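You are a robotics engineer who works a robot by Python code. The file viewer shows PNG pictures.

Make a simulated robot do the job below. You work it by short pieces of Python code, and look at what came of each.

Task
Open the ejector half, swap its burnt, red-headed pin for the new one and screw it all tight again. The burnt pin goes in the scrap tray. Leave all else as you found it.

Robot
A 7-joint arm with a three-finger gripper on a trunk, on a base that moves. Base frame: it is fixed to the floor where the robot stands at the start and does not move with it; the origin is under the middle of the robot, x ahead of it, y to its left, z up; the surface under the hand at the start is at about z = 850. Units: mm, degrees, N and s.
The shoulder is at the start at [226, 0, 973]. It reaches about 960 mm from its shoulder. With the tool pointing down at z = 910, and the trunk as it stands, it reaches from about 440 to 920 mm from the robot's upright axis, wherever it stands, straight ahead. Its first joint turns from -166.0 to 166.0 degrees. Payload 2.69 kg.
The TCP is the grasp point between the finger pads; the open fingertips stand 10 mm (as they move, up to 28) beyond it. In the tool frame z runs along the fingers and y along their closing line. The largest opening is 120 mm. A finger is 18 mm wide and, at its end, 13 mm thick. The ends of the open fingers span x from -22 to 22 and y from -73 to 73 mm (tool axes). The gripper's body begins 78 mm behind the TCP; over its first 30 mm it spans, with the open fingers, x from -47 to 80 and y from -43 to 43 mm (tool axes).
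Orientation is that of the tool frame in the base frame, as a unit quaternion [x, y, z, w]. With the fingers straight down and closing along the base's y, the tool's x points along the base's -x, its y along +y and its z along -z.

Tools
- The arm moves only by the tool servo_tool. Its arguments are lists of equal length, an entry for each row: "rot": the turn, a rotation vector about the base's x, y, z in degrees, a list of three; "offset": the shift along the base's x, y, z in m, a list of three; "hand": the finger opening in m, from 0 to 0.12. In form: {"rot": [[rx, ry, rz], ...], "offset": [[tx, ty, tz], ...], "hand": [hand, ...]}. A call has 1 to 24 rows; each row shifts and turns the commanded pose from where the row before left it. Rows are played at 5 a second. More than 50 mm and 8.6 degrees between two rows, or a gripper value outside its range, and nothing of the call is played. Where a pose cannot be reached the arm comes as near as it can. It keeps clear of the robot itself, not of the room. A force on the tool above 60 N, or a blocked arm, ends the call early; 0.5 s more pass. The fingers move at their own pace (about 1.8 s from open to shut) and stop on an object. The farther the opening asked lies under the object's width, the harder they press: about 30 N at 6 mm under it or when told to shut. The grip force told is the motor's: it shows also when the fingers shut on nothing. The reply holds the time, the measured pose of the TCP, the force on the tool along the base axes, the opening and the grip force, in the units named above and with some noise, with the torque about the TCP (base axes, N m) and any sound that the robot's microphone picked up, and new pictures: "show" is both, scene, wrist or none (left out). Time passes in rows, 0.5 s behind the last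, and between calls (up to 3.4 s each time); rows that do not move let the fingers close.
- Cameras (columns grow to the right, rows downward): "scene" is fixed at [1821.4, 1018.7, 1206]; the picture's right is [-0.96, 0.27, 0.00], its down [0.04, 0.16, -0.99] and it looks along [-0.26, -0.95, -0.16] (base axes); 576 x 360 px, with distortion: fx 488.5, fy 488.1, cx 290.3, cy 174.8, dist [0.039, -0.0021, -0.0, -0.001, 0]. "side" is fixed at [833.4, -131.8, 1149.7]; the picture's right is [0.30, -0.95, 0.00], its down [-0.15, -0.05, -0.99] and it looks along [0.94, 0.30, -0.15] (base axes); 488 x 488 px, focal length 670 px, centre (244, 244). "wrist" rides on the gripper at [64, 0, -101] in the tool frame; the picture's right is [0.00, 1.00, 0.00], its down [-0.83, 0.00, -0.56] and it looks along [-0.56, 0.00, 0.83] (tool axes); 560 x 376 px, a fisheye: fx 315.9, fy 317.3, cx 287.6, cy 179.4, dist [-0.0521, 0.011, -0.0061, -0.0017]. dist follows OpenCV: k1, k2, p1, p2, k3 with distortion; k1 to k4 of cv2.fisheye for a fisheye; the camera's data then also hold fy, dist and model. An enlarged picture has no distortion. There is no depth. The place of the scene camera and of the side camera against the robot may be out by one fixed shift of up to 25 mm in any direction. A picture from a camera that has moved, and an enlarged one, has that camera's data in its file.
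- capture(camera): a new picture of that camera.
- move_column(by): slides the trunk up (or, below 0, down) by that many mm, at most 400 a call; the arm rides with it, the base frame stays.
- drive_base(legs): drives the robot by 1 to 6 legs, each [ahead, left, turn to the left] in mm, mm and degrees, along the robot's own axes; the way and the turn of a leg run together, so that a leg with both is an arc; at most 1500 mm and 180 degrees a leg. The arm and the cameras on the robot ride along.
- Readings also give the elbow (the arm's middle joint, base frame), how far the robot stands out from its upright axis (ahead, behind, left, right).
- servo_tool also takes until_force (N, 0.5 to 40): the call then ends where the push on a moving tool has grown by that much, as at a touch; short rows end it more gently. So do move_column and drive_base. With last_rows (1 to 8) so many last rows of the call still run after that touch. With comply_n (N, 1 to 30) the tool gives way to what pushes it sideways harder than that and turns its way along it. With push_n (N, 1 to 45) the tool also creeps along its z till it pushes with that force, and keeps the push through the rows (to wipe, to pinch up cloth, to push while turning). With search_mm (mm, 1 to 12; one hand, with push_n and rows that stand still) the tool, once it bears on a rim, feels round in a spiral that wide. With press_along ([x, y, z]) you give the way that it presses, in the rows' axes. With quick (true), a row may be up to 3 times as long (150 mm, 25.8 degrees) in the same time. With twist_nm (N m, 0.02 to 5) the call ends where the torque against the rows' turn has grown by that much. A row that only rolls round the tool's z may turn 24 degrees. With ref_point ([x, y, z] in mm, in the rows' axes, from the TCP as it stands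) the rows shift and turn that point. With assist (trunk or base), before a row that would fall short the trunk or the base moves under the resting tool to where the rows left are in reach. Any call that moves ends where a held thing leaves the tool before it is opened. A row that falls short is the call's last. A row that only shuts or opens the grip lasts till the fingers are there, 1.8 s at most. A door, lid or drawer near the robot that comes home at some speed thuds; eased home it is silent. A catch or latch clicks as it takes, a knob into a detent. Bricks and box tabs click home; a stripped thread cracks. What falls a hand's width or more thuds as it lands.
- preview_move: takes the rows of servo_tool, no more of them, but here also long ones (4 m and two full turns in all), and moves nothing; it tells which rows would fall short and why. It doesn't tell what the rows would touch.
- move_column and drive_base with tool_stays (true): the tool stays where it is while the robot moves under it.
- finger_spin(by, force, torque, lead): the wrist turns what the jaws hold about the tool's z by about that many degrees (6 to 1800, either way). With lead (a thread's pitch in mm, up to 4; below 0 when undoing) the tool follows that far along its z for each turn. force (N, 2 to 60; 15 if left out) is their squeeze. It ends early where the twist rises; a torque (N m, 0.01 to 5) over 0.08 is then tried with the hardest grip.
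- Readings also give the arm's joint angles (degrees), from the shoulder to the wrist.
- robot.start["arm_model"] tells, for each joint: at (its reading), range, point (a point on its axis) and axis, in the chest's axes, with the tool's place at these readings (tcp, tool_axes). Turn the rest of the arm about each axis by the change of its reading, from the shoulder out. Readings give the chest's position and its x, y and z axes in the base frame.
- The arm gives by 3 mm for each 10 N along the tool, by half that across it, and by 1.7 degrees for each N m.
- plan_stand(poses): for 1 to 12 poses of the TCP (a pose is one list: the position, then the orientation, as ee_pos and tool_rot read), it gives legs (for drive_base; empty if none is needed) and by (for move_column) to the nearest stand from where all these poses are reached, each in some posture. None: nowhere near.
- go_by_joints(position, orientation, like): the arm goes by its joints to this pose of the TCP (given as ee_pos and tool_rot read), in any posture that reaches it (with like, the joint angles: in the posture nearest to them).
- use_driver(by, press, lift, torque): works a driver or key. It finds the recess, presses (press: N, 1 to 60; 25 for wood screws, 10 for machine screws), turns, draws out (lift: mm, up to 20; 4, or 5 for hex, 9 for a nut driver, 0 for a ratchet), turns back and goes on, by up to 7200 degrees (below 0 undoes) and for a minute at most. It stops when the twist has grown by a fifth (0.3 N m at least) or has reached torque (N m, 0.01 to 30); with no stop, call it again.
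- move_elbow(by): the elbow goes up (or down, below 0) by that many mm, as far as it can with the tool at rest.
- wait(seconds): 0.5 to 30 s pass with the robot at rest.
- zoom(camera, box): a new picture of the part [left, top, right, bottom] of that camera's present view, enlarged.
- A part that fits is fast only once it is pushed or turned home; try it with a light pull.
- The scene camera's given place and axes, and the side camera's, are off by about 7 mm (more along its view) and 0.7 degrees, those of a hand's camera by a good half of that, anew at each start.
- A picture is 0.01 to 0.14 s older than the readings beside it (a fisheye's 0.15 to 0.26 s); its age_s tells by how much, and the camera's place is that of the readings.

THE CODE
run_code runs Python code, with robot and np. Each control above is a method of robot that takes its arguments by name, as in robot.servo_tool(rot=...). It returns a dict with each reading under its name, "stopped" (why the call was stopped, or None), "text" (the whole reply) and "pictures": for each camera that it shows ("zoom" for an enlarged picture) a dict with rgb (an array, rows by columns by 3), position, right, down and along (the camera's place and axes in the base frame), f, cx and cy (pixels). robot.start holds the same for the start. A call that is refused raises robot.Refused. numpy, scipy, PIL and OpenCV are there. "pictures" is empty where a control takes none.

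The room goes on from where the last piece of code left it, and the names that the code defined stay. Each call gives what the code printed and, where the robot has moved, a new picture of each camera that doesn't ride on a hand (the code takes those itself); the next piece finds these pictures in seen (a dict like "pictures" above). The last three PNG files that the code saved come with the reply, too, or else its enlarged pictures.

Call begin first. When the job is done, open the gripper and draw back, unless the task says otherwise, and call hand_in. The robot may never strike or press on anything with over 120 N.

Request:
begin()

```text
The code runs in /workdir/runs/start0.
t: 0.0
ee_pos: [311.0, -318.4, 1097.9]
tool_rot: [0.0, 1.0, 0.0, 0.0]
force: [0.0, -1.0, 1.2]
ft_torque: [0.01, 0.01, 0.01]
finger_gap: 120.0
gripper_force: 0.1
joint angles: [7.2, 121.2, 51.3, 106.3, 45.9, 111.6, 46.6]
elbow: [515.6, -61.4, 1180.0]
trunk travel left (down, up): [-550.0, 63.0]
robot x, y, heading: [-2.2, -0.3, 0.1]
stands out: [594.0, 306.0, 306.0, 400.0]
chest position: [125.9, -0.8, 973.3]
chest axes: [[1.0, 0.0, 0.0], [0.0, 1.0, 0.0], [0.0, 0.0, 1.0]]
at 0 s; pictures: scene, side
```

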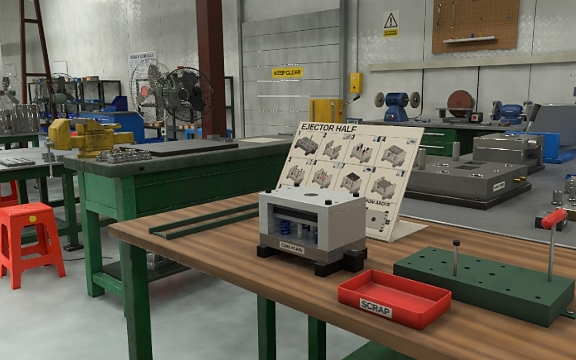

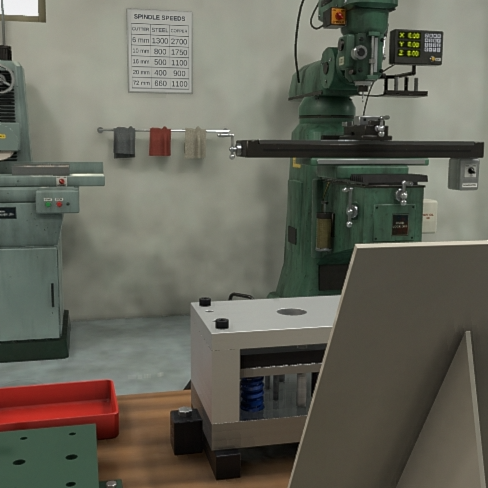

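```python
print(robot.start.keys())
print({k:v for k,v in robot.start.items() if k not in ('pictures','text')})
from PIL import Image
def save(p,name):
    Image.fromarray(np.asarray(p['rgb']).astype('uint8')).save(name)
r=robot.zoom(camera='scene',box=[270,110,430,245]); save(r['pictures']['zoom'],'a.png')
print({k:(v if k!='rgb' else v.shape) for k,v in r['pictures']['zoom'].items()})
r=robot.zoom(camera='scene',box=[245,175,385,290]); save(r['pictures']['zoom'],'b.png')
r=robot.capture(camera='wrist'); save(r['pictures']['wrist'],'c.png')
print({k:(v if k!='rgb' else v.shape) for k,v in r['pictures']['wrist'].items()})
```

```text
dict_keys(['stopped', 'text', 't', 'ee_pos', 'tool_rot', 'force', 'ft_torque', 'finger_gap', 'gripper_force', 'joint angles', 'elbow', 'trunk travel left (down, up)', 'robot x, y, heading', 'stands out', 'chest position', 'chest axes', 'pictures', 'arm_model'])
{'stopped': None, 't': 0.0, 'ee_pos': [311.0, -318.4, 1097.9], 'tool_rot': [0.0, 1.0, 0.0, 0.0], 'force': [0.0, -1.0, 1.2], 'ft_torque': [0.01, 0.01, 0.01], 'finger_gap': 120.0, 'gripper_force': 0.1, 'joint angles': [7.2, 121.2, 51.3, 106.3, 45.9, 111.6, 46.6], 'elbow': [515.6, -61.4, 1180.0], 'trunk travel left (down, up)': [-550.0, 63.0], 'robot x, y, heading': [-2.2, -0.3, 0.1], 'stands out': [594.0, 306.0, 306.0, 400.0], 'chest position': [125.9, -0.8, 973.3], 'chest axes': [[1.0, 0.0, 0.0], [0.0, 1.0, 0.0], [0.0, 0.0, 1.0]], 'arm_model': {'at': [7.19, 121.17, 51.32, 106.27, 45.91, 111.58, 46.55], 'range': [[-164.0, 164.0], [-66.0, 124.0], [-147.0, 147.0], [2.0, 147.0], [-164.0, 164.0], [-115.0, 115.0], [-172.0, 172.0]], 'point': [[100.0, 0.0, 100.0], [100.0, 0.0, 0.0], [191.7, -11.6, 55.9], [390.8, -64.5, 205.2], [341.7, -153.1, 270.4], [185.1, -318.2, 360.6], [185.1, -318.2, 290.6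]], 'axis': [[0.0, 0.0, -1.0], [-0.1252, -0.9921, 0.0], [0.8489, -0.1071, 0.5176], [0.3227, -0.6706, -0.668], [-0.6398, -0.6746, 0.3682], [0.7255, -0.6882, -0.0003], [-0.0006, -0.0001, -1.0]], 'slides': [False, False, False, False, False, False, False], 'tcp': [185.0, -318.2, 125.2], 'tool_axes': [[-1.0, 0.0008, 0.0006], [0.0008, 1.0, -0.0001], [-0.0006, -0.0001, -1.0]]}}
{'position': array([1821.4, 1018.7, 1206. ]), 'right': array([-0.9633,  0.2683,  0.    ]), 'down': array([ 0.0437,  0.157 , -0.9866]), 'along': array([-0.2647, -0.9504, -0.163 ]), 'f': 1297.2, 'cx': 129.7, 'cy': 172.0, 'age_s': 0.113, 'rgb': (358, 576, 3)}
{'position': array([ 246.8, -318.1, 1199.7]), 'right': array([-0.0029,  1.    , -0.0011]), 'down': array([0.8309, 0.003 , 0.5564]), 'along': array([ 5.564e-01,  7.000e-04, -8.309e-01]), 'f': 315.9, 'cx': 287.6, 'cy': 179.4, 'fy': 317.3, 'dist': array([-0.0521,  0.011 , -0.0061, -0.0017]), 'model': 'fisheye', 'age_s': 0.249, 'rgb': (376, 560, 3)}
at 0 s; pictures: a.png, b.png, c.png
```

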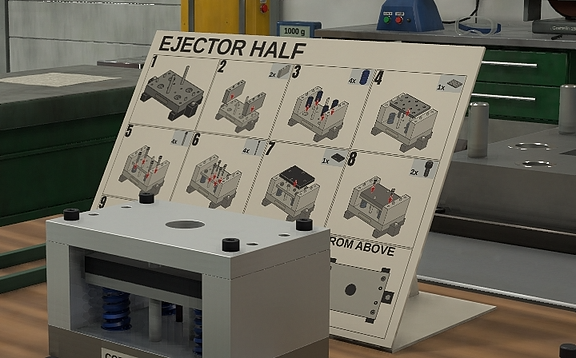

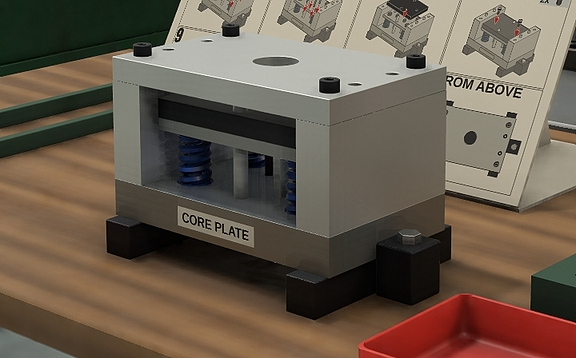

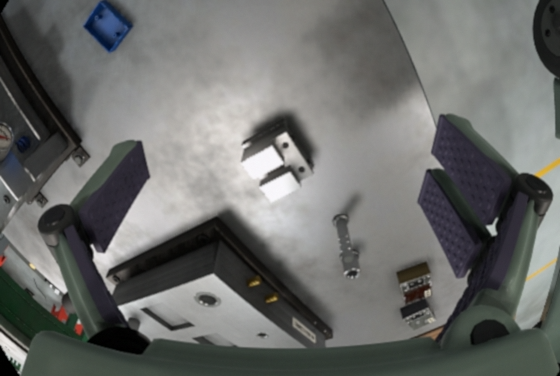

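```python
import cv2
from scipy.spatial.transform import Rotation as R
np.set_printoptions(precision=3,suppress=True,linewidth=160)
def ray(p,u,v):
    f=p['f'];fy=p.get('fy',f)
    K=np.array([[f,0,p['cx']],[0,fy,p['cy']],[0,0,1.]])
    pt=np.array([[[u,v]]],float)
    if p.get('model')=='fisheye':
        x,y=cv2.fisheye.undistortPoints(pt,K,np.array(p['dist'],float))[0,0]
    elif p.get('dist') is not None:
        x,y=cv2.undistortPoints(pt,K,np.array(p['dist'],float))[0,0]
    else: x,y=(u-p['cx'])/f,(v-p['cy'])/fy
    d=np.array(p['right'])*x+np.array(p['down'])*y+np.array(p['along'])
    return np.array(p['position'],float),d/np.linalg.norm(d)
def onz(p,u,v,z):
    o,d=ray(p,u,v); return o+d*(z-o[2])/d[2]
def proj(p,P):
    P=np.atleast_2d(np.array(P,float))-np.array(p['position'])
    c=P@np.array([p['right'],p['down'],p['along']]).T
    f=p['f'];fy=p.get('fy',f)
    K=np.array([[f,0,p['cx']],[0,fy,p['cy']],[0,0,1.]])
    if p.get('model')=='fisheye':
        return cv2.fisheye.projectPoints(c[None],np.zeros(3),np.zeros(3),K,np.array(p['dist'],float))[0][0]
    d=np.array(p['dist'],float) if p.get('dist') is not None else np.zeros(5)
    return cv2.projectPoints(c,np.zeros(3),np.zeros(3),K,d)[0][:,0]
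def tri(obs):
    A=np.zeros((3,3));b=np.zeros(3);L=[]
    for p,u,v in obs:
        o,d=ray(p,u,v);M=np.eye(3)-np.outer(d,d);A+=M;b+=M@o;L.append((o,M))
    X=np.linalg.solve(A,b)
    return X,[round(float(np.linalg.norm(M@(X-o))),2) for o,M in L]
S=robot.start['pictures']['scene'];D=robot.start['pictures']['side']
print({k:v for k,v in S.items() if k!='rgb'})
print(tri([(S,310,195),(D,292,312)]))
for n,uv in dict(tl=(108,225),tf=(490,359),tb=(262,194),tray=(395,305),blk1=(393,278),blk2=(548,327),railend=(150,232),board=(390,241),br=(575,262)).items():
    print(n,onz(S,*uv,850))
for n,uv in dict(leg=(143,359),gleg=(97,296),stool=(15,288)).items():
    print(n,onz(S,*uv,0))
r=robot.zoom(camera='scene',box=[380,190,576,340]); save(r['pictures']['zoom'],'a.png')
r=robot.zoom(camera='scene',box=[100,170,300,300]); save(r['pictures']['zoom'],'b.png')
r=robot.zoom(camera='side',box=[160,280,360,488]); save(r['pictures']['zoom'],'c.png')
```

```text
{'position': array([1821.4, 1018.7, 1206. ]), 'right': array([-0.963,  0.268,  0.   ]), 'down': array([ 0.044,  0.157, -0.987]), 'along': array([-0.265, -0.95 , -0.163]), 'f': 488.5, 'cx': 290.3, 'cy': 174.8, 'fy': 488.1, 'dist': array([ 0.039, -0.002, -0.   , -0.001,  0.   ]), 'model': 'radial', 'age_s': 0.113}
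(array([1496.044,   23.199,  980.428]), [8.39, 8.39])
tl [1952.029 -376.323  850.   ]
tf [1393.764  493.953  850.   ]
tb [1455.874 -674.464  850.   ]
tray [1437.16   305.715  850.   ]
blk1 [1382.379  192.407  850.   ]
blk2 [1246.814  437.263  850.   ]
railend [1841.619 -272.534  850.   ]
board [1275.11   -31.071  850.   ]
br [964.048 207.291 850.   ]
leg [ 1910.242 -1184.878     0.   ]
gleg [ 2188.778 -2003.594     0.   ]
stool [ 2690.258 -2282.771     0.   ]
at 0 s; pictures: a.png, b.png, c.png
```

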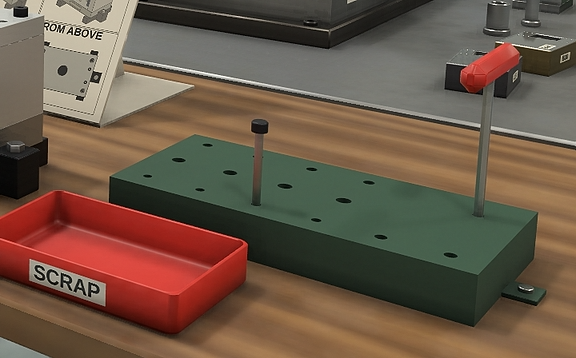

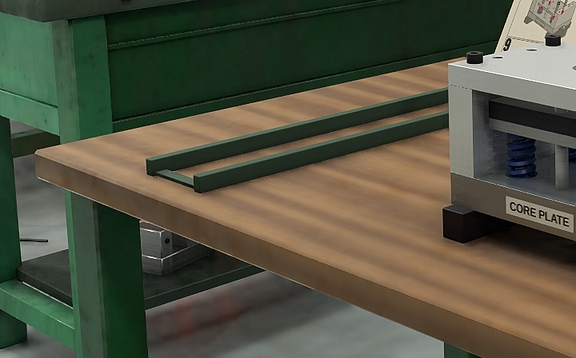

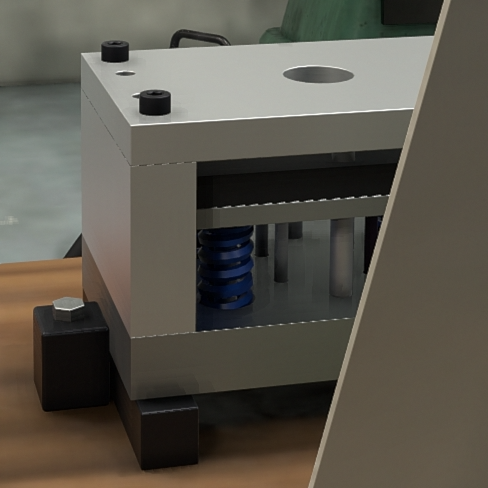

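```python
ST={'r':robot.start}
def upd(r):
    if 'ee_pos' in r: ST['r']=r
    return r
def pos(): return np.array(ST['r']['ee_pos'],float)
def rot(): return R.from_quat(ST['r']['tool_rot'])
def brief(r=None):
    r=r or ST['r']
    print('t',r.get('t'),'pos',r['ee_pos'],'q',r['tool_rot'],'F',r['force'],'T',r['ft_torque'],'gap',r['finger_gap'],'gf',r['gripper_force'],'stop',r['stopped'])
HAND=[0.12]
def rows_to(p,Rt,step=40,astep=8,p0=None,R0=None):
    p0=pos() if p0 is None else p0; R0=rot() if R0 is None else R0
    d=np.array(p,float)-p0; rv=np.degrees((Rt*R0.inv()).as_rotvec())
    n=int(max(1,np.ceil(np.linalg.norm(d)/step),np.ceil(np.linalg.norm(rv)/astep)))
    return [list(rv/n)]*n,[list(d/n/1000)]*n
def preview(p,Rt):
    d=np.array(p,float)-pos(); rv=np.degrees((Rt*rot().inv()).as_rotvec())
    r=robot.preview_move(rot=[list(rv)],offset=[list(d/1000)],hand=[HAND[0]]); print(r['text']); return r
def move(p,Rt=None,step=40,astep=8,hand=None,**kw):
    if Rt is None: Rt=rot()
    if hand is not None: HAND[0]=hand
    ro,of=rows_to(p,Rt,step,astep)
    for i in range(0,len(ro),24):
        r=upd(robot.servo_tool(rot=ro[i:i+24],offset=of[i:i+24],hand=[HAND[0]]*len(ro[i:i+24]),**kw))
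        if r['stopped']: print('STOPPED',r['stopped']); break
    return r
def cap(name=None,cam='wrist'):
    p=robot.capture(camera=cam)['pictures'][cam]
    if name: save(p,name)
    return p
DOWN=R.from_quat([0,1,0,0])
def Rz(a): return R.from_euler('z',a,degrees=True)
def Ry(a): return R.from_euler('y',a,degrees=True)
def Rx(a): return R.from_euler('x',a,degrees=True)
preview([450,-100,1300],Rz(20)*Ry(-50)*DOWN)
print(robot.start['text'])
```

```text
would fall short: row 1 (row 1: joint 2, 6 at its end (1 is at the shoulder); short by 300.0 mm and 49.0 degrees; another posture of the arm reaches the last pose; with assist the robot looks for a place from which the rows are in reach)
t: 0.0
ee_pos: [311.0, -318.4, 1097.9]
tool_rot: [0.0, 1.0, 0.0, 0.0]
force: [0.0, -1.0, 1.2]
ft_torque: [0.01, 0.01, 0.01]
finger_gap: 120.0
gripper_force: 0.1
joint angles: [7.2, 121.2, 51.3, 106.3, 45.9, 111.6, 46.6]
elbow: [515.6, -61.4, 1180.0]
trunk travel left (down, up): [-550.0, 63.0]
robot x, y, heading: [-2.2, -0.3, 0.1]
stands out: [594.0, 306.0, 306.0, 400.0]
chest position: [125.9, -0.8, 973.3]
chest axes: [[1.0, 0.0, 0.0], [0.0, 1.0, 0.0], [0.0, 0.0, 1.0]]
at 0 s; pictures: scene, side
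```

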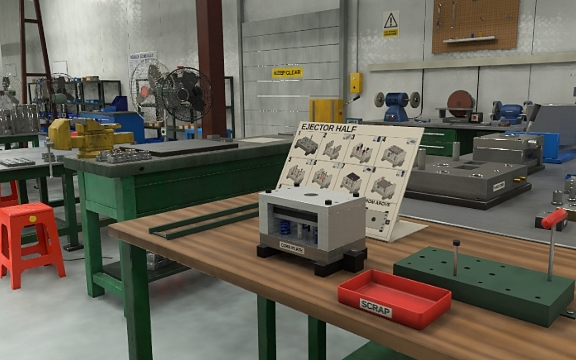

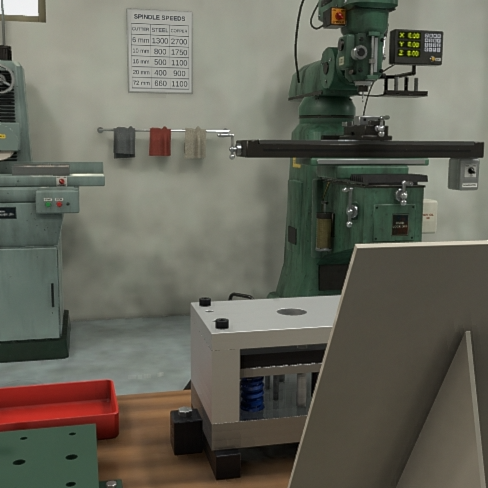

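```python
AM=robot.start['arm_model']
def fk(q,pts=False):
    Rr=np.eye(3);t=np.zeros(3);P=[]
    for i in range(7):
        a=np.array(AM['axis'][i]);a=a/np.linalg.norm(a);p=np.array(AM['point'][i])
        P.append(Rr@p+t)
        Ri=R.from_rotvec(a*np.radians(q[i]-AM['at'][i])).as_matrix()
        t=Rr@(p-Ri@p)+t;Rr=Rr@Ri
    tcp=Rr@np.array(AM['tcp'])+t; ax=Rr@np.array(AM['tool_axes']).T
    return (tcp,ax,np.array(P)) if pts else (tcp,ax)
print(fk([0]*7,True))
for p,Rt in [([450,-100,1150],Rz(20)*Ry(-30)*DOWN),([600,0,1200],Rz(20)*Ry(-40)*DOWN),([650,100,1250],Rz(20)*Ry(-50)*DOWN),([550,0,1100],DOWN),([500,250,1150],Rz(40)*Ry(-40)*DOWN)]:
    preview(p,Rt)
```

```text
(array([ 100.088,    0.021, -955.353]), array([[-1.,  0.,  0.],
       [ 0.,  1.,  0.],
       [-0.,  0., -1.]]), array([[ 100.   ,    0.   ,  100.   ],
       [ 100.   ,    0.   ,    0.   ],
       [  99.99 ,   -0.028, -108.02 ],
       [ 135.307,   -0.016, -359.977],
       [ 100.069,   -0.024, -475.173],
       [ 100.031,    0.004, -719.953],
       [ 100.072,   -0.014, -789.953]]))
would fall short: row 1 (row 1: joint 2, 6 at its end (1 is at the shoulder); short by 207.0 mm and 28.0 degrees; another posture of the arm reaches the last pose; with assist the robot looks for a place from which the rows are in reach)
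would fall short: row 1 (row 1: joint 2, 6 at its end (1 is at the shoulder); short by 376.0 mm and 38.0 degrees; another posture of the arm reaches the last pose; with assist the robot looks for a place from which the rows are in reach)
would fall short: row 1 (row 1: joint 2, 6 at its end (1 is at the shoulder); short by 499.0 mm and 48.0 degrees; another posture of the arm reaches the last pose; with assist the robot looks for a place from which the rows are in reach)
every row is in reach
would fall short: row 1 (row 1: joint 2, 6 at its end (1 is at the shoulder); short by 484.0 mm and 46.0 degrees; another posture of the arm reaches the last pose; with assist the robot looks for a place from which the rows are in reach)
at 0 s; pictures: scene, side
```

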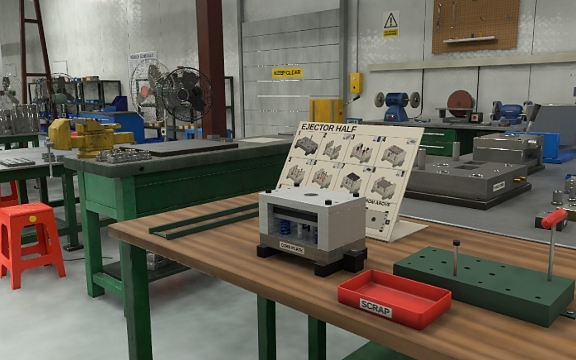

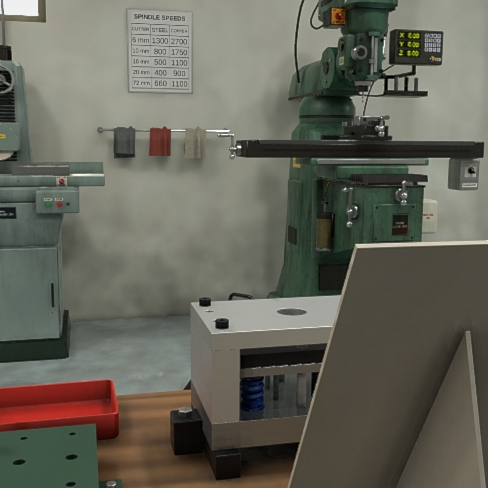

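```python
W0=cap()
for uv in [(385,0),(440,120),(220,215),(330,330),(110,275)]: print(uv,onz(W0,*uv,850))
move([520,0,1110],DOWN); brief(); print(ST['r']['joint angles'])
cap('a.png')
for p,Rt in [([600,0,1200],Ry(-40)*DOWN),([600,100,1200],Rz(25)*Ry(-40)*DOWN),([650,0,1250],Ry(-40)*DOWN)]:
    preview(p,Rt)
```

```text
(385, 0) [ 244.396 -211.465  850.   ]
(440, 120) [ 387.3   -119.044  850.   ]
(220, 215) [ 544.34  -417.475  850.   ]
(330, 330) [ 890.572 -220.296  850.   ]
(110, 275) [ 722.919 -690.141  850.   ]
t 2.5 pos [521.1, -1.7, 1111.9] q [0.001, 1.0, -0.002, -0.002] F [0.1, -1.0, 0.1] T [0.05, -0.02, -0.01] gap 120.0 gf 0.1 stop None
[-68.2, 119.1, 45.1, 108.9, 42.8, 115.1, 116.0]
every row is in reach
would fall short: row 1 (row 1: the arm would meet the robot's body; short by 132.0 mm and 40.0 degrees; another posture of the arm reaches the last pose; with assist the robot looks for a place from which the rows are in reach)
every row is in reach
at 2 s; pictures: scene, side, a.png
```

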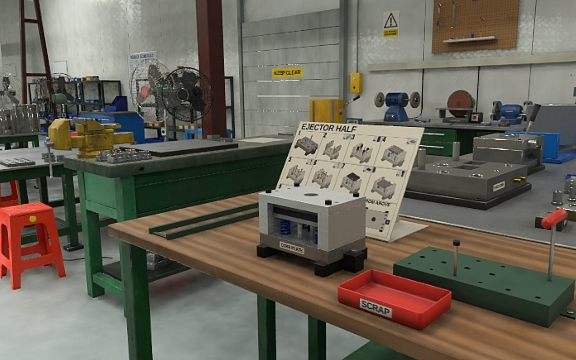

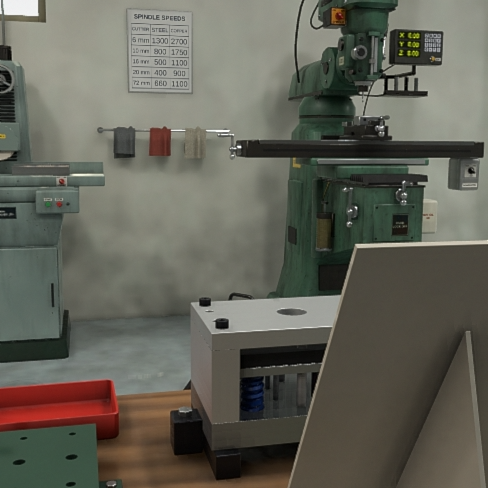

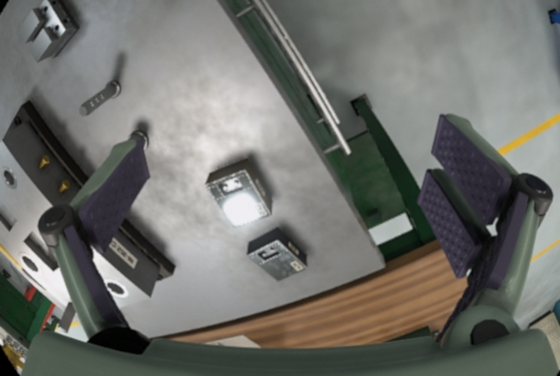

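```python
move([650,0,1250],Ry(-40)*DOWN); brief(); print(ST['r']['joint angles'], ST['r']['elbow'])
def up(p,name,s=2):
    im=Image.fromarray(np.asarray(p['rgb']).astype('uint8')); im=im.resize((int(im.width*s),int(im.height*s)),Image.LANCZOS); im.save(name)
W1=cap(); up(W1,'a.png')
for p,Rt in [([650,50,1250],Rz(40)*Ry(-40)*DOWN),([600,200,1250],Rz(40)*Ry(-40)*DOWN),([650,150,1250],Rz(60)*Ry(-30)*DOWN),([650,0,1250],Rz(60)*Ry(-25)*DOWN)]:
    preview(p,Rt)
```

```text
t 4.2 pos [648.9, -0.1, 1249.6] q [-0.001, 0.94, 0.002, 0.342] F [-0.1, 0.0, -0.2] T [-0.01, -0.02, 0.01] gap 120.0 gf 0.1 stop None
[-64.0, 123.9, 37.9, 96.9, 76.9, 104.4, 129.5] [370.8, 247.0, 1197.8]
would fall short: row 1 (row 1: joint 2, 6 at its end (1 is at the shoulder); short by 27.0 mm and 23.0 degrees; another posture of the arm reaches the last pose; with assist the robot looks for a place from which the rows are in reach)
would fall short: row 1 (row 1: the arm would meet the robot's body; short by 110.0 mm and 21.0 degrees; another posture of the arm reaches the last pose; with assist the robot looks for a place from which the rows are in reach)
would fall short: row 1 (row 1: joint 2, 6 at its end (1 is at the shoulder); short by 100.0 mm and 41.0 degrees; another posture of the arm reaches the last pose; with assist the robot looks for a place from which the rows are in reach)
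would fall short: row 1 (row 1: joint 2, 6 at its end (1 is at the shoulder); short by 2.0 mm and 47.0 degrees; another posture of the arm reaches the last pose; with assist the robot looks for a place from which the rows are in reach)
at 4 s; pictures: scene, side, a.png
```

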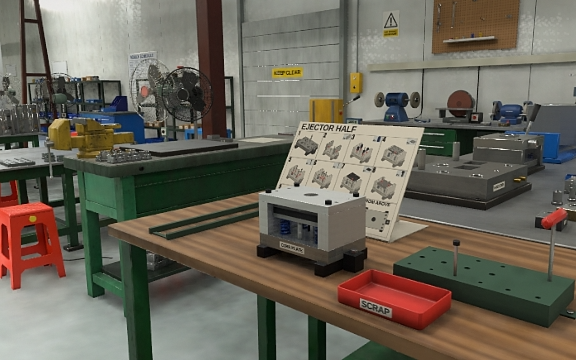

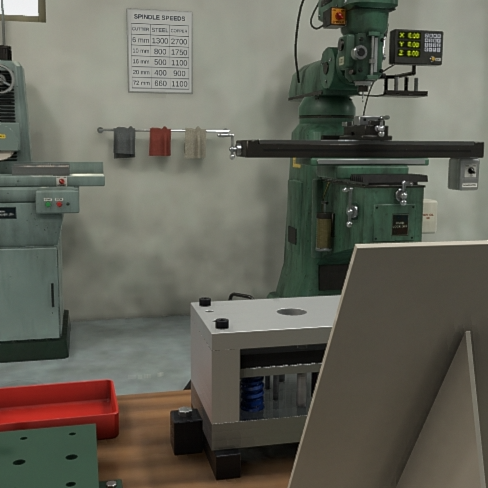

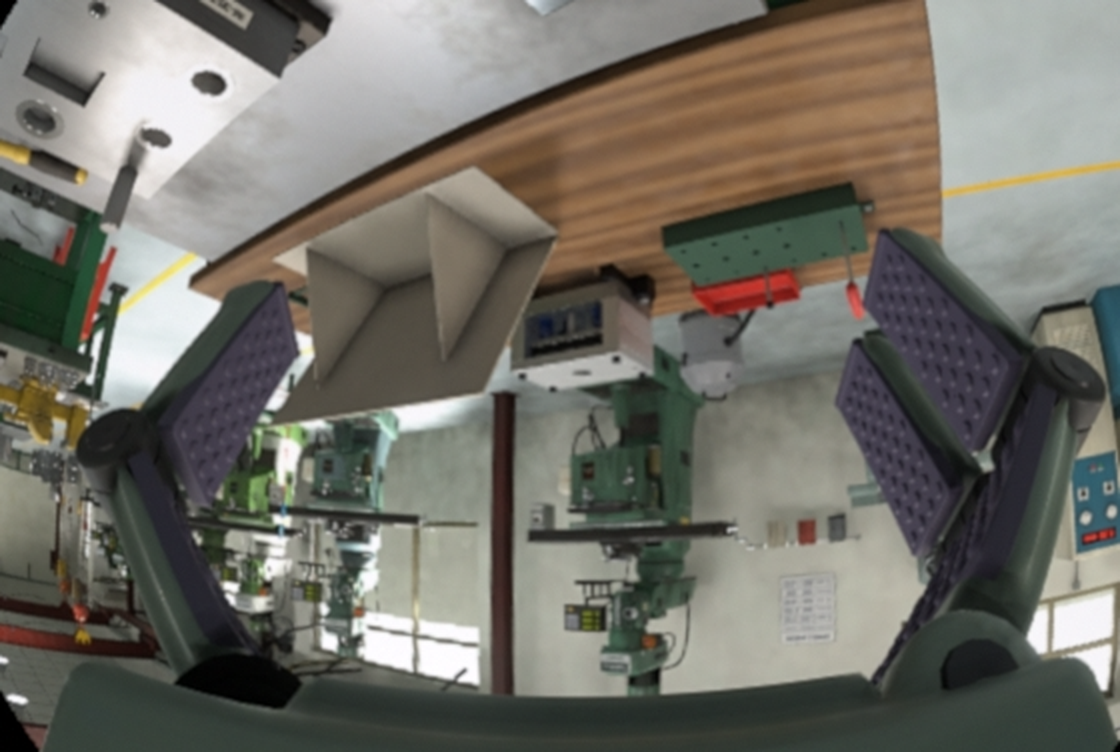

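```python
for n,uv in dict(e1=(924,2),e2=(942,230),bk=(192,285),bk2=(765,12),blk=(852,185),mould=(582,372),fe=(830,283)).items(): print(n,onz(W1,uv[0]/2,uv[1]/2,850))
for n,uv in dict(y1=(945,192),y2=(1118,168),wall=(760,385),mach=(1045,312),mach2=(1100,290),mill=(700,312)).items(): print(n,onz(W1,uv[0]/2,uv[1]/2,0))
move([620,0,1230],Ry(-25)*DOWN); brief()
r=upd(robot.drive_base(legs=[[0,0,50]])); print(r['text'])
W2=cap(); 
def upr(p,name,s=2):
    im=Image.fromarray(np.asarray(p['rgb']).astype('uint8')); im=im.resize((int(im.width*s),int(im.height*s)),Image.LANCZOS); im.save(name)
up(W2,'a.png')
```

```text
e1 [857.281 324.81  850.   ]
e2 [1297.02   592.224  850.   ]
bk [1509.713 -747.744  850.   ]
bk2 [909.872 175.253 850.   ]
blk [1197.126  377.386  850.   ]
mould [2154.188   28.266  850.   ]
fe [1533.019  476.352  850.   ]
y1 [2457.573 1567.664    0.   ]
y2 [1999.867 2372.53     0.   ]
wall [5780.438 1669.823    0.   ]
mach [3767.756 3378.309    0.   ]
mach2 [3296.867 3579.304    0.   ]
mill [3968.314  758.424    0.   ]
t 5.0 pos [618.8, 1.2, 1227.8] q [0.002, 0.975, -0.003, 0.22] F [-0.6, 0.6, 0.5] T [0.03, -0.03, -0.02] gap 120.0 gf 0.1 stop None
t: 7.7
ee_pos: [397.6, 475.4, 1228.3]
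tool_rot: [-0.411, 0.885, 0.091, 0.199]
force: [0.4, -0.6, -0.8]
ft_torque: [0.03, 0.03, 0.02]
finger_gap: 120.0
gripper_force: 0.1
joint angles: [-59.7, 123.8, 39.6, 91.8, 68.0, 115.1, 127.9]
elbow: [69.3, 448.7, 1194.8]
trunk travel left (down, up): [-550.0, 63.0]
robot x, y, heading: [0.2, 0.5, 49.8]
stands out: [644.0, 306.0, 306.0, 306.0]
chest position: [80.5, 96.6, 972.6]
chest axes: [[0.6433, 0.7656, 0.0], [-0.7656, 0.6433, 0.0001], [0.0001, -0.0001, 1.0]]
at 8 s; pictures: scene, side, a.png
```

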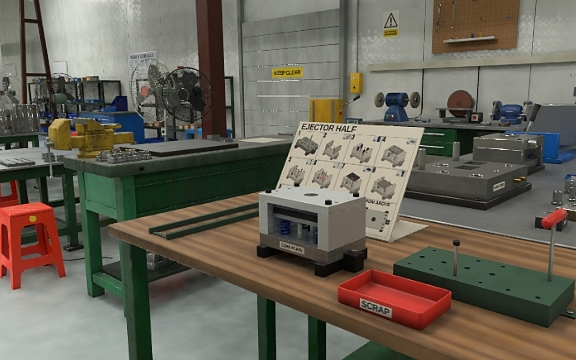

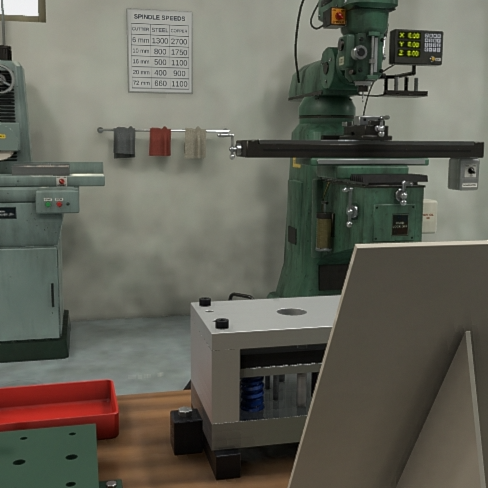

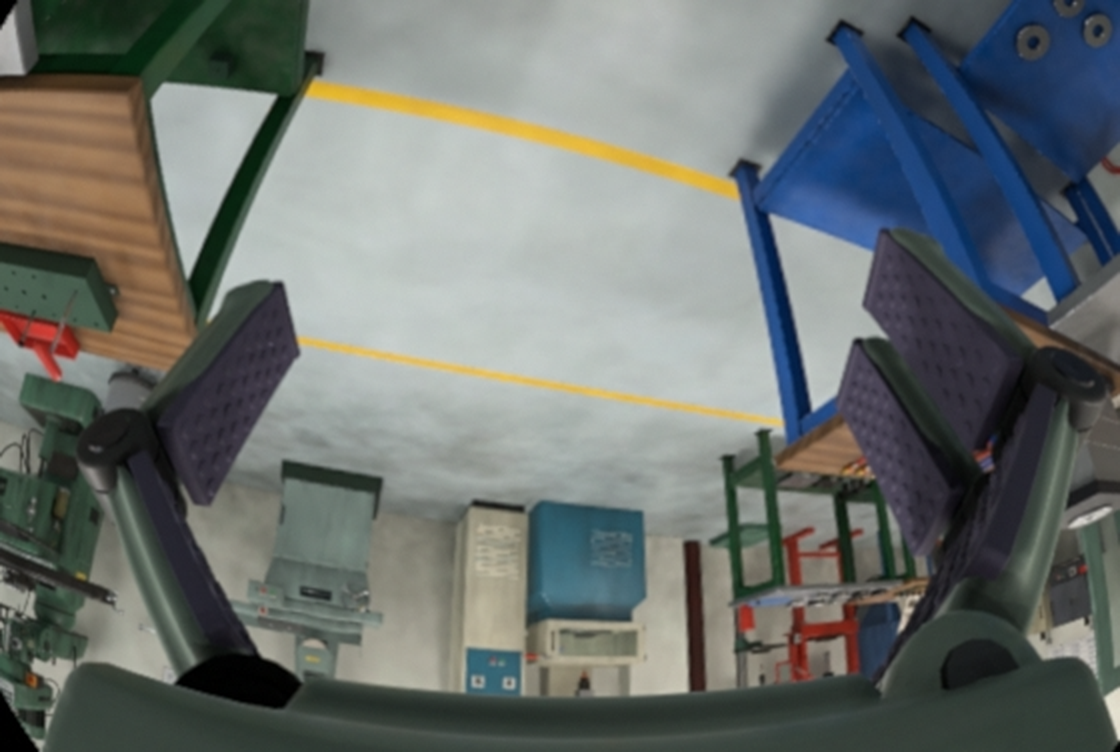

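```python
for n,uv in dict(e1=(140,78),e2=(195,335),bl=(775,465)).items(): print(n,onz(W2,uv[0]/2,uv[1]/2,850))
for n,uv in dict(gleg=(315,63),b1=(745,168),b2=(845,32),b3=(915,28),g=(765,432),mach=(380,480)).items(): print(n,onz(W2,uv[0]/2,uv[1]/2,0))
```

```text
e1 [797.047 313.361 850.   ]
e2 [1205.433  549.696  850.   ]
bl [ 765.83  1543.136  850.   ]
gleg [1313.807  562.657    0.   ]
b1 [ 706.541 1565.828    0.   ]
b2 [ 270.121 1307.834    0.   ]
b3 [  94.455 1384.334    0.   ]
g [1440.216 3241.504    0.   ]
mach [3648.717 2409.874    0.   ]
at 8 s; pictures: none, as the robot has not moved
```

```python
def base(): return np.array(ST['r']['robot x, y, heading'],float)
def drive_to(x,y,**kw):
    b=base();h=np.radians(b[2]);d=np.array([x,y])-b[:2]
    a=d[0]*np.cos(h)+d[1]*np.sin(h);l=-d[0]*np.sin(h)+d[1]*np.cos(h)
    n=int(np.ceil(np.hypot(a,l)/1400))
    r=upd(robot.drive_base(legs=[[a/n,l/n,0]]*n,**kw)); print('base',base(),r['stopped']); return r
def turn_to(h,**kw):
    d=(h-base()[2]+180)%360-180
    r=upd(robot.drive_base(legs=[[0,0,d]],**kw)); print('base',base(),r['stopped']); return r
A_=np.array([np.cos(np.radians(31)),np.sin(np.radians(31))]);N_=np.array([-A_[1],A_[0]])
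drive_to(*(400*A_+425*N_))
turn_to(31)
drive_to(*(1500*A_+425*N_))
turn_to(-20)
W3=cap();up(W3,'a.png')
```

```text
base [126.9 577.5  49.6] None
base [128.2 576.7  30.9] None
base [1066.9 1145.5   31.6] None
base [1065.3 1145.4  -20.5] None
at 21 s; pictures: scene, side, a.png
```

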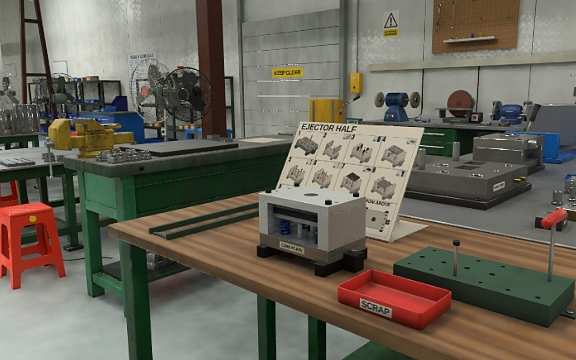

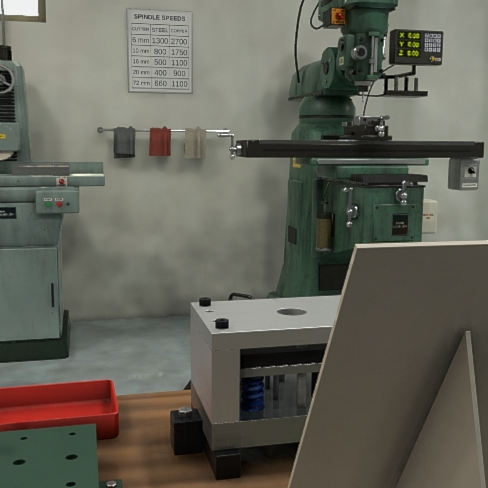

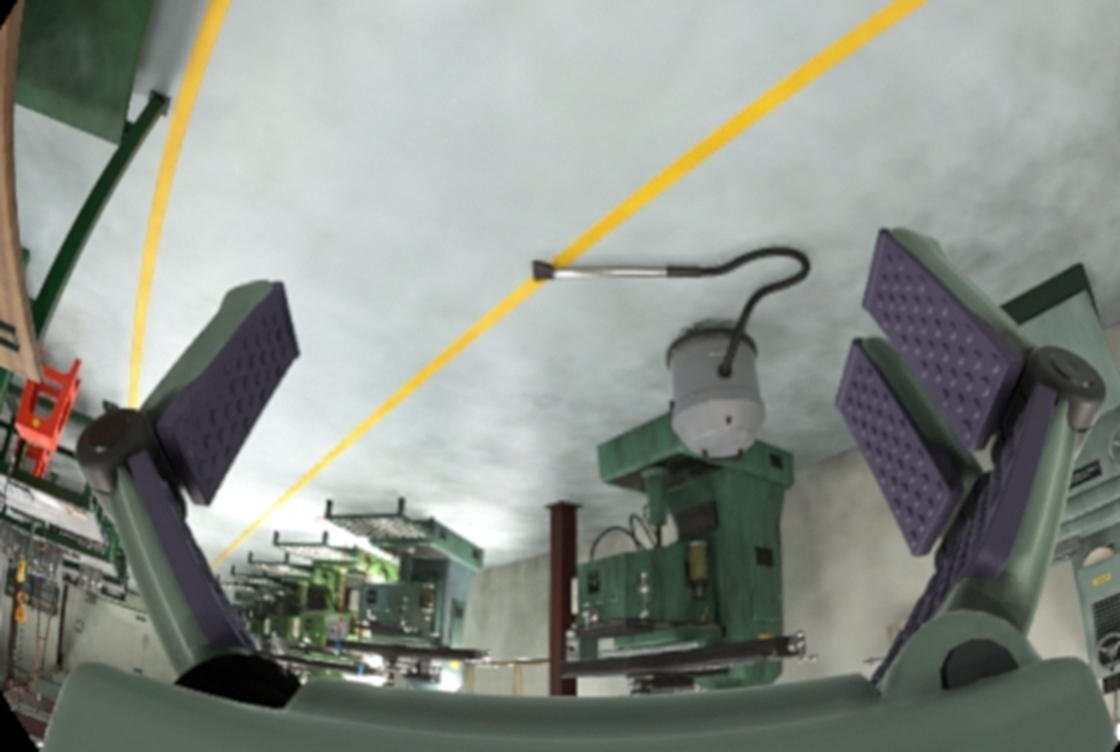

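```python
for n,uv in dict(noz=(535,268),leg=(160,102)).items():
    P=onz(W3,uv[0]/2,uv[1]/2,0);print(n,P,P[:2]@A_,P[:2]@N_)
drive_to(*(2150*A_+425*N_))
turn_to(-59)
drive_to(*(2150*A_-740*N_))
turn_to(-149)
W4=cap();up(W4,'a.png'); print(ST['r']['text'])
```

```text
noz [2995.065  295.333    0.   ] 2719.3796119462754 -1289.4225992878778
leg [1880.035 -389.194    0.   ] 1411.054857497623 -1301.89421482565
base [1633.2 1479.4  -20.5] None
base [1634.  1479.6  -59.8] None
base [2242.   450.6  -59.5] None
base [2237.7  451.3 -151.3] None
t: 38.6
ee_pos: [1697.0, 150.5, 1227.1]
tool_rot: [0.945, 0.242, -0.212, 0.054]
force: [-0.4, -0.5, -0.8]
ft_torque: [-0.03, 0.01, 0.01]
finger_gap: 120.0
gripper_force: 0.0
joint angles: [-59.7, 123.8, 39.6, 91.8, 68.0, 115.1, 127.9]
elbow: [2012.8, 58.5, 1197.0]
trunk travel left (down, up): [-550.0, 63.0]
robot x, y, heading: [2237.7, 451.3, -151.3]
stands out: [644.0, 306.0, 306.0, 306.0]
chest position: [2130.0, 390.5, 972.5]
chest axes: [[-0.876, -0.4823, 0.0], [0.4823, -0.876, 0.0001], [-0.0001, 0.0001, 1.0]]
at 39 s; pictures: scene, side, a.png
```

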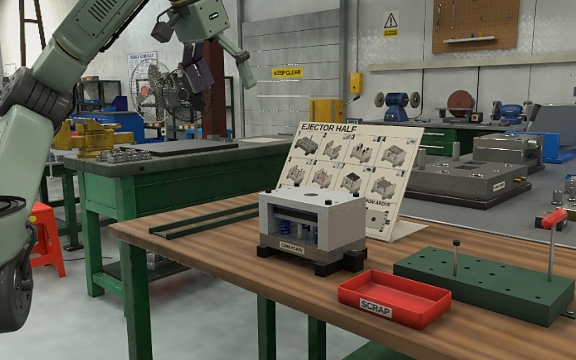

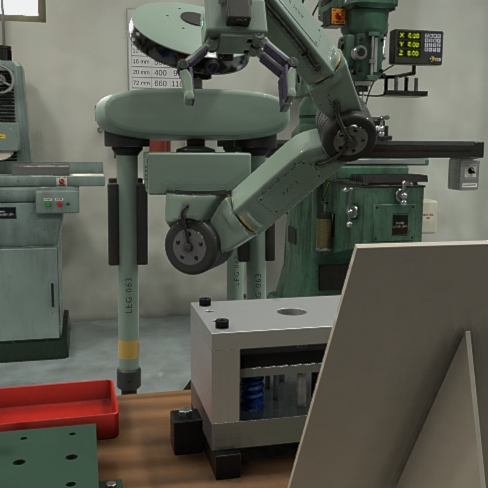

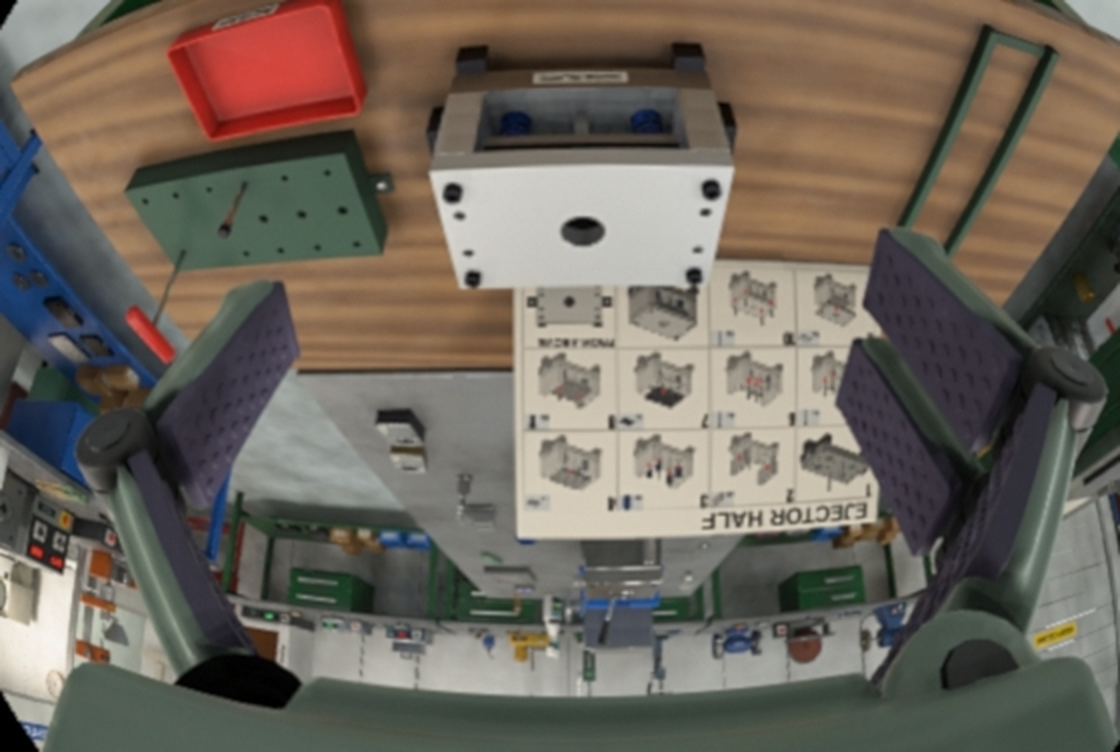

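```python
def zoom(cam,box,name=None,rot180=False,s=1):
    p=robot.zoom(camera=cam,box=[int(b) for b in box])['pictures']['zoom']
    if name:
        im=Image.fromarray(np.asarray(p['rgb']).astype('uint8'))
        if rot180: im=im.rotate(180)
        if s!=1: im=im.resize((int(im.width*s),int(im.height*s)),Image.LANCZOS)
        im.save(name)
    return p
zoom('scene',[280,125,366,180],'a.png',s=2)
zoom('scene',[335,130,421,185],'b.png',s=2)
zoom('scene',[325,160,421,235],'c.png',s=2)
```

```text
at 39 s; pictures: a.png, b.png, c.png
```

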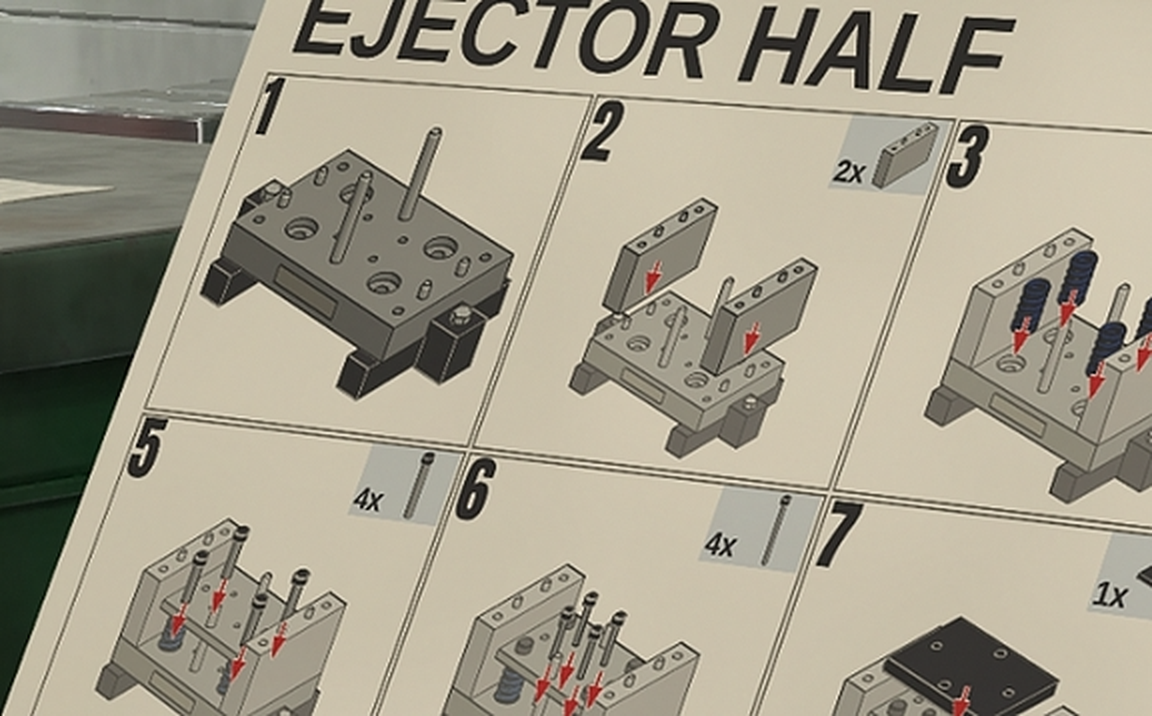

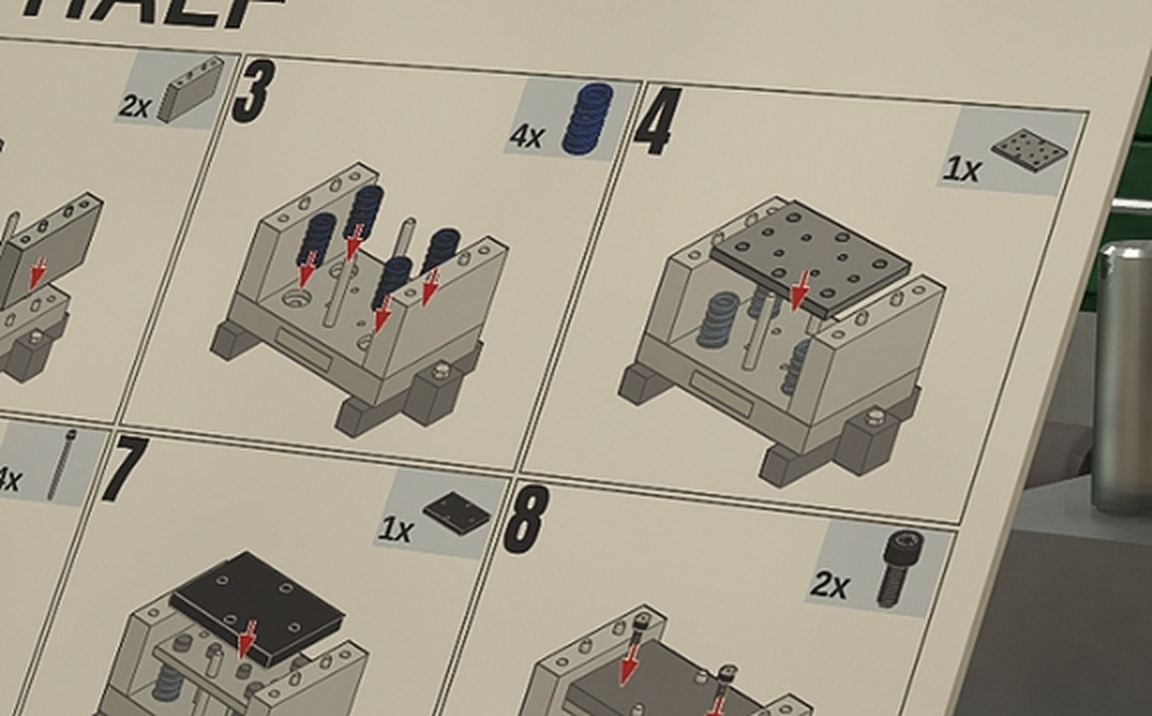

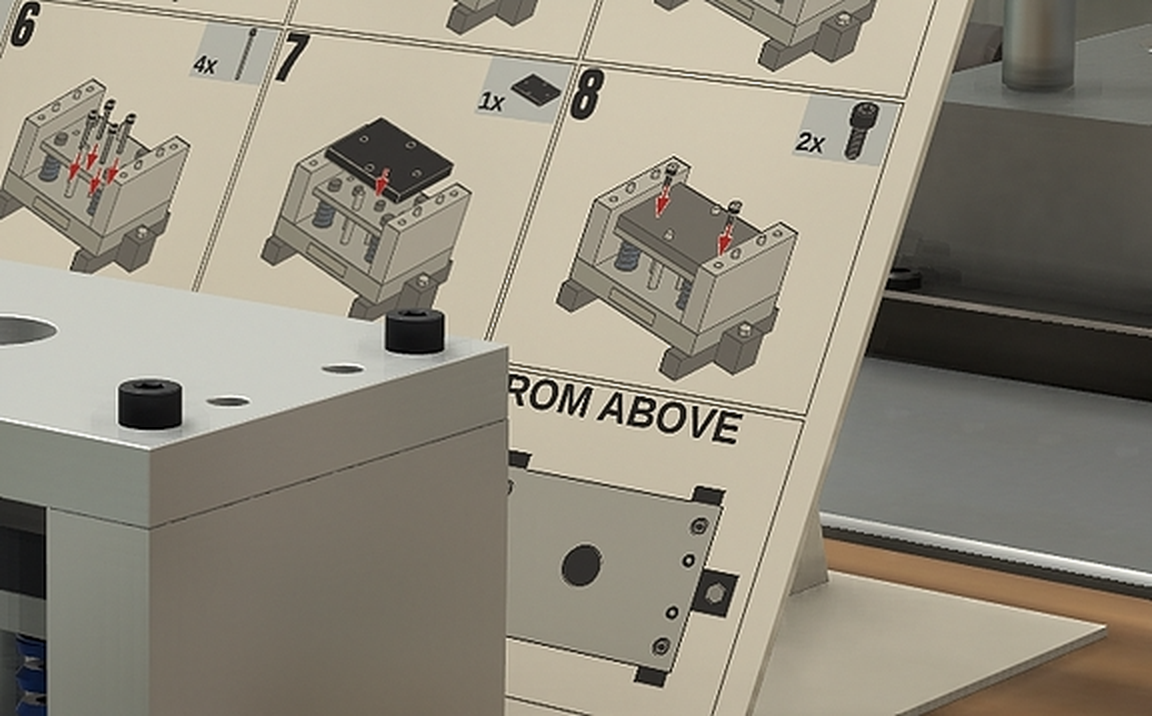

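```python
zoom('wrist',[340,125,450,200],'a.png',True,2)
zoom('wrist',[250,125,360,200],'b.png',True,2)
zoom('wrist',[50,50,210,190],'c.png',True,2)
```

```text
at 39 s; pictures: a.png, b.png, c.png
```

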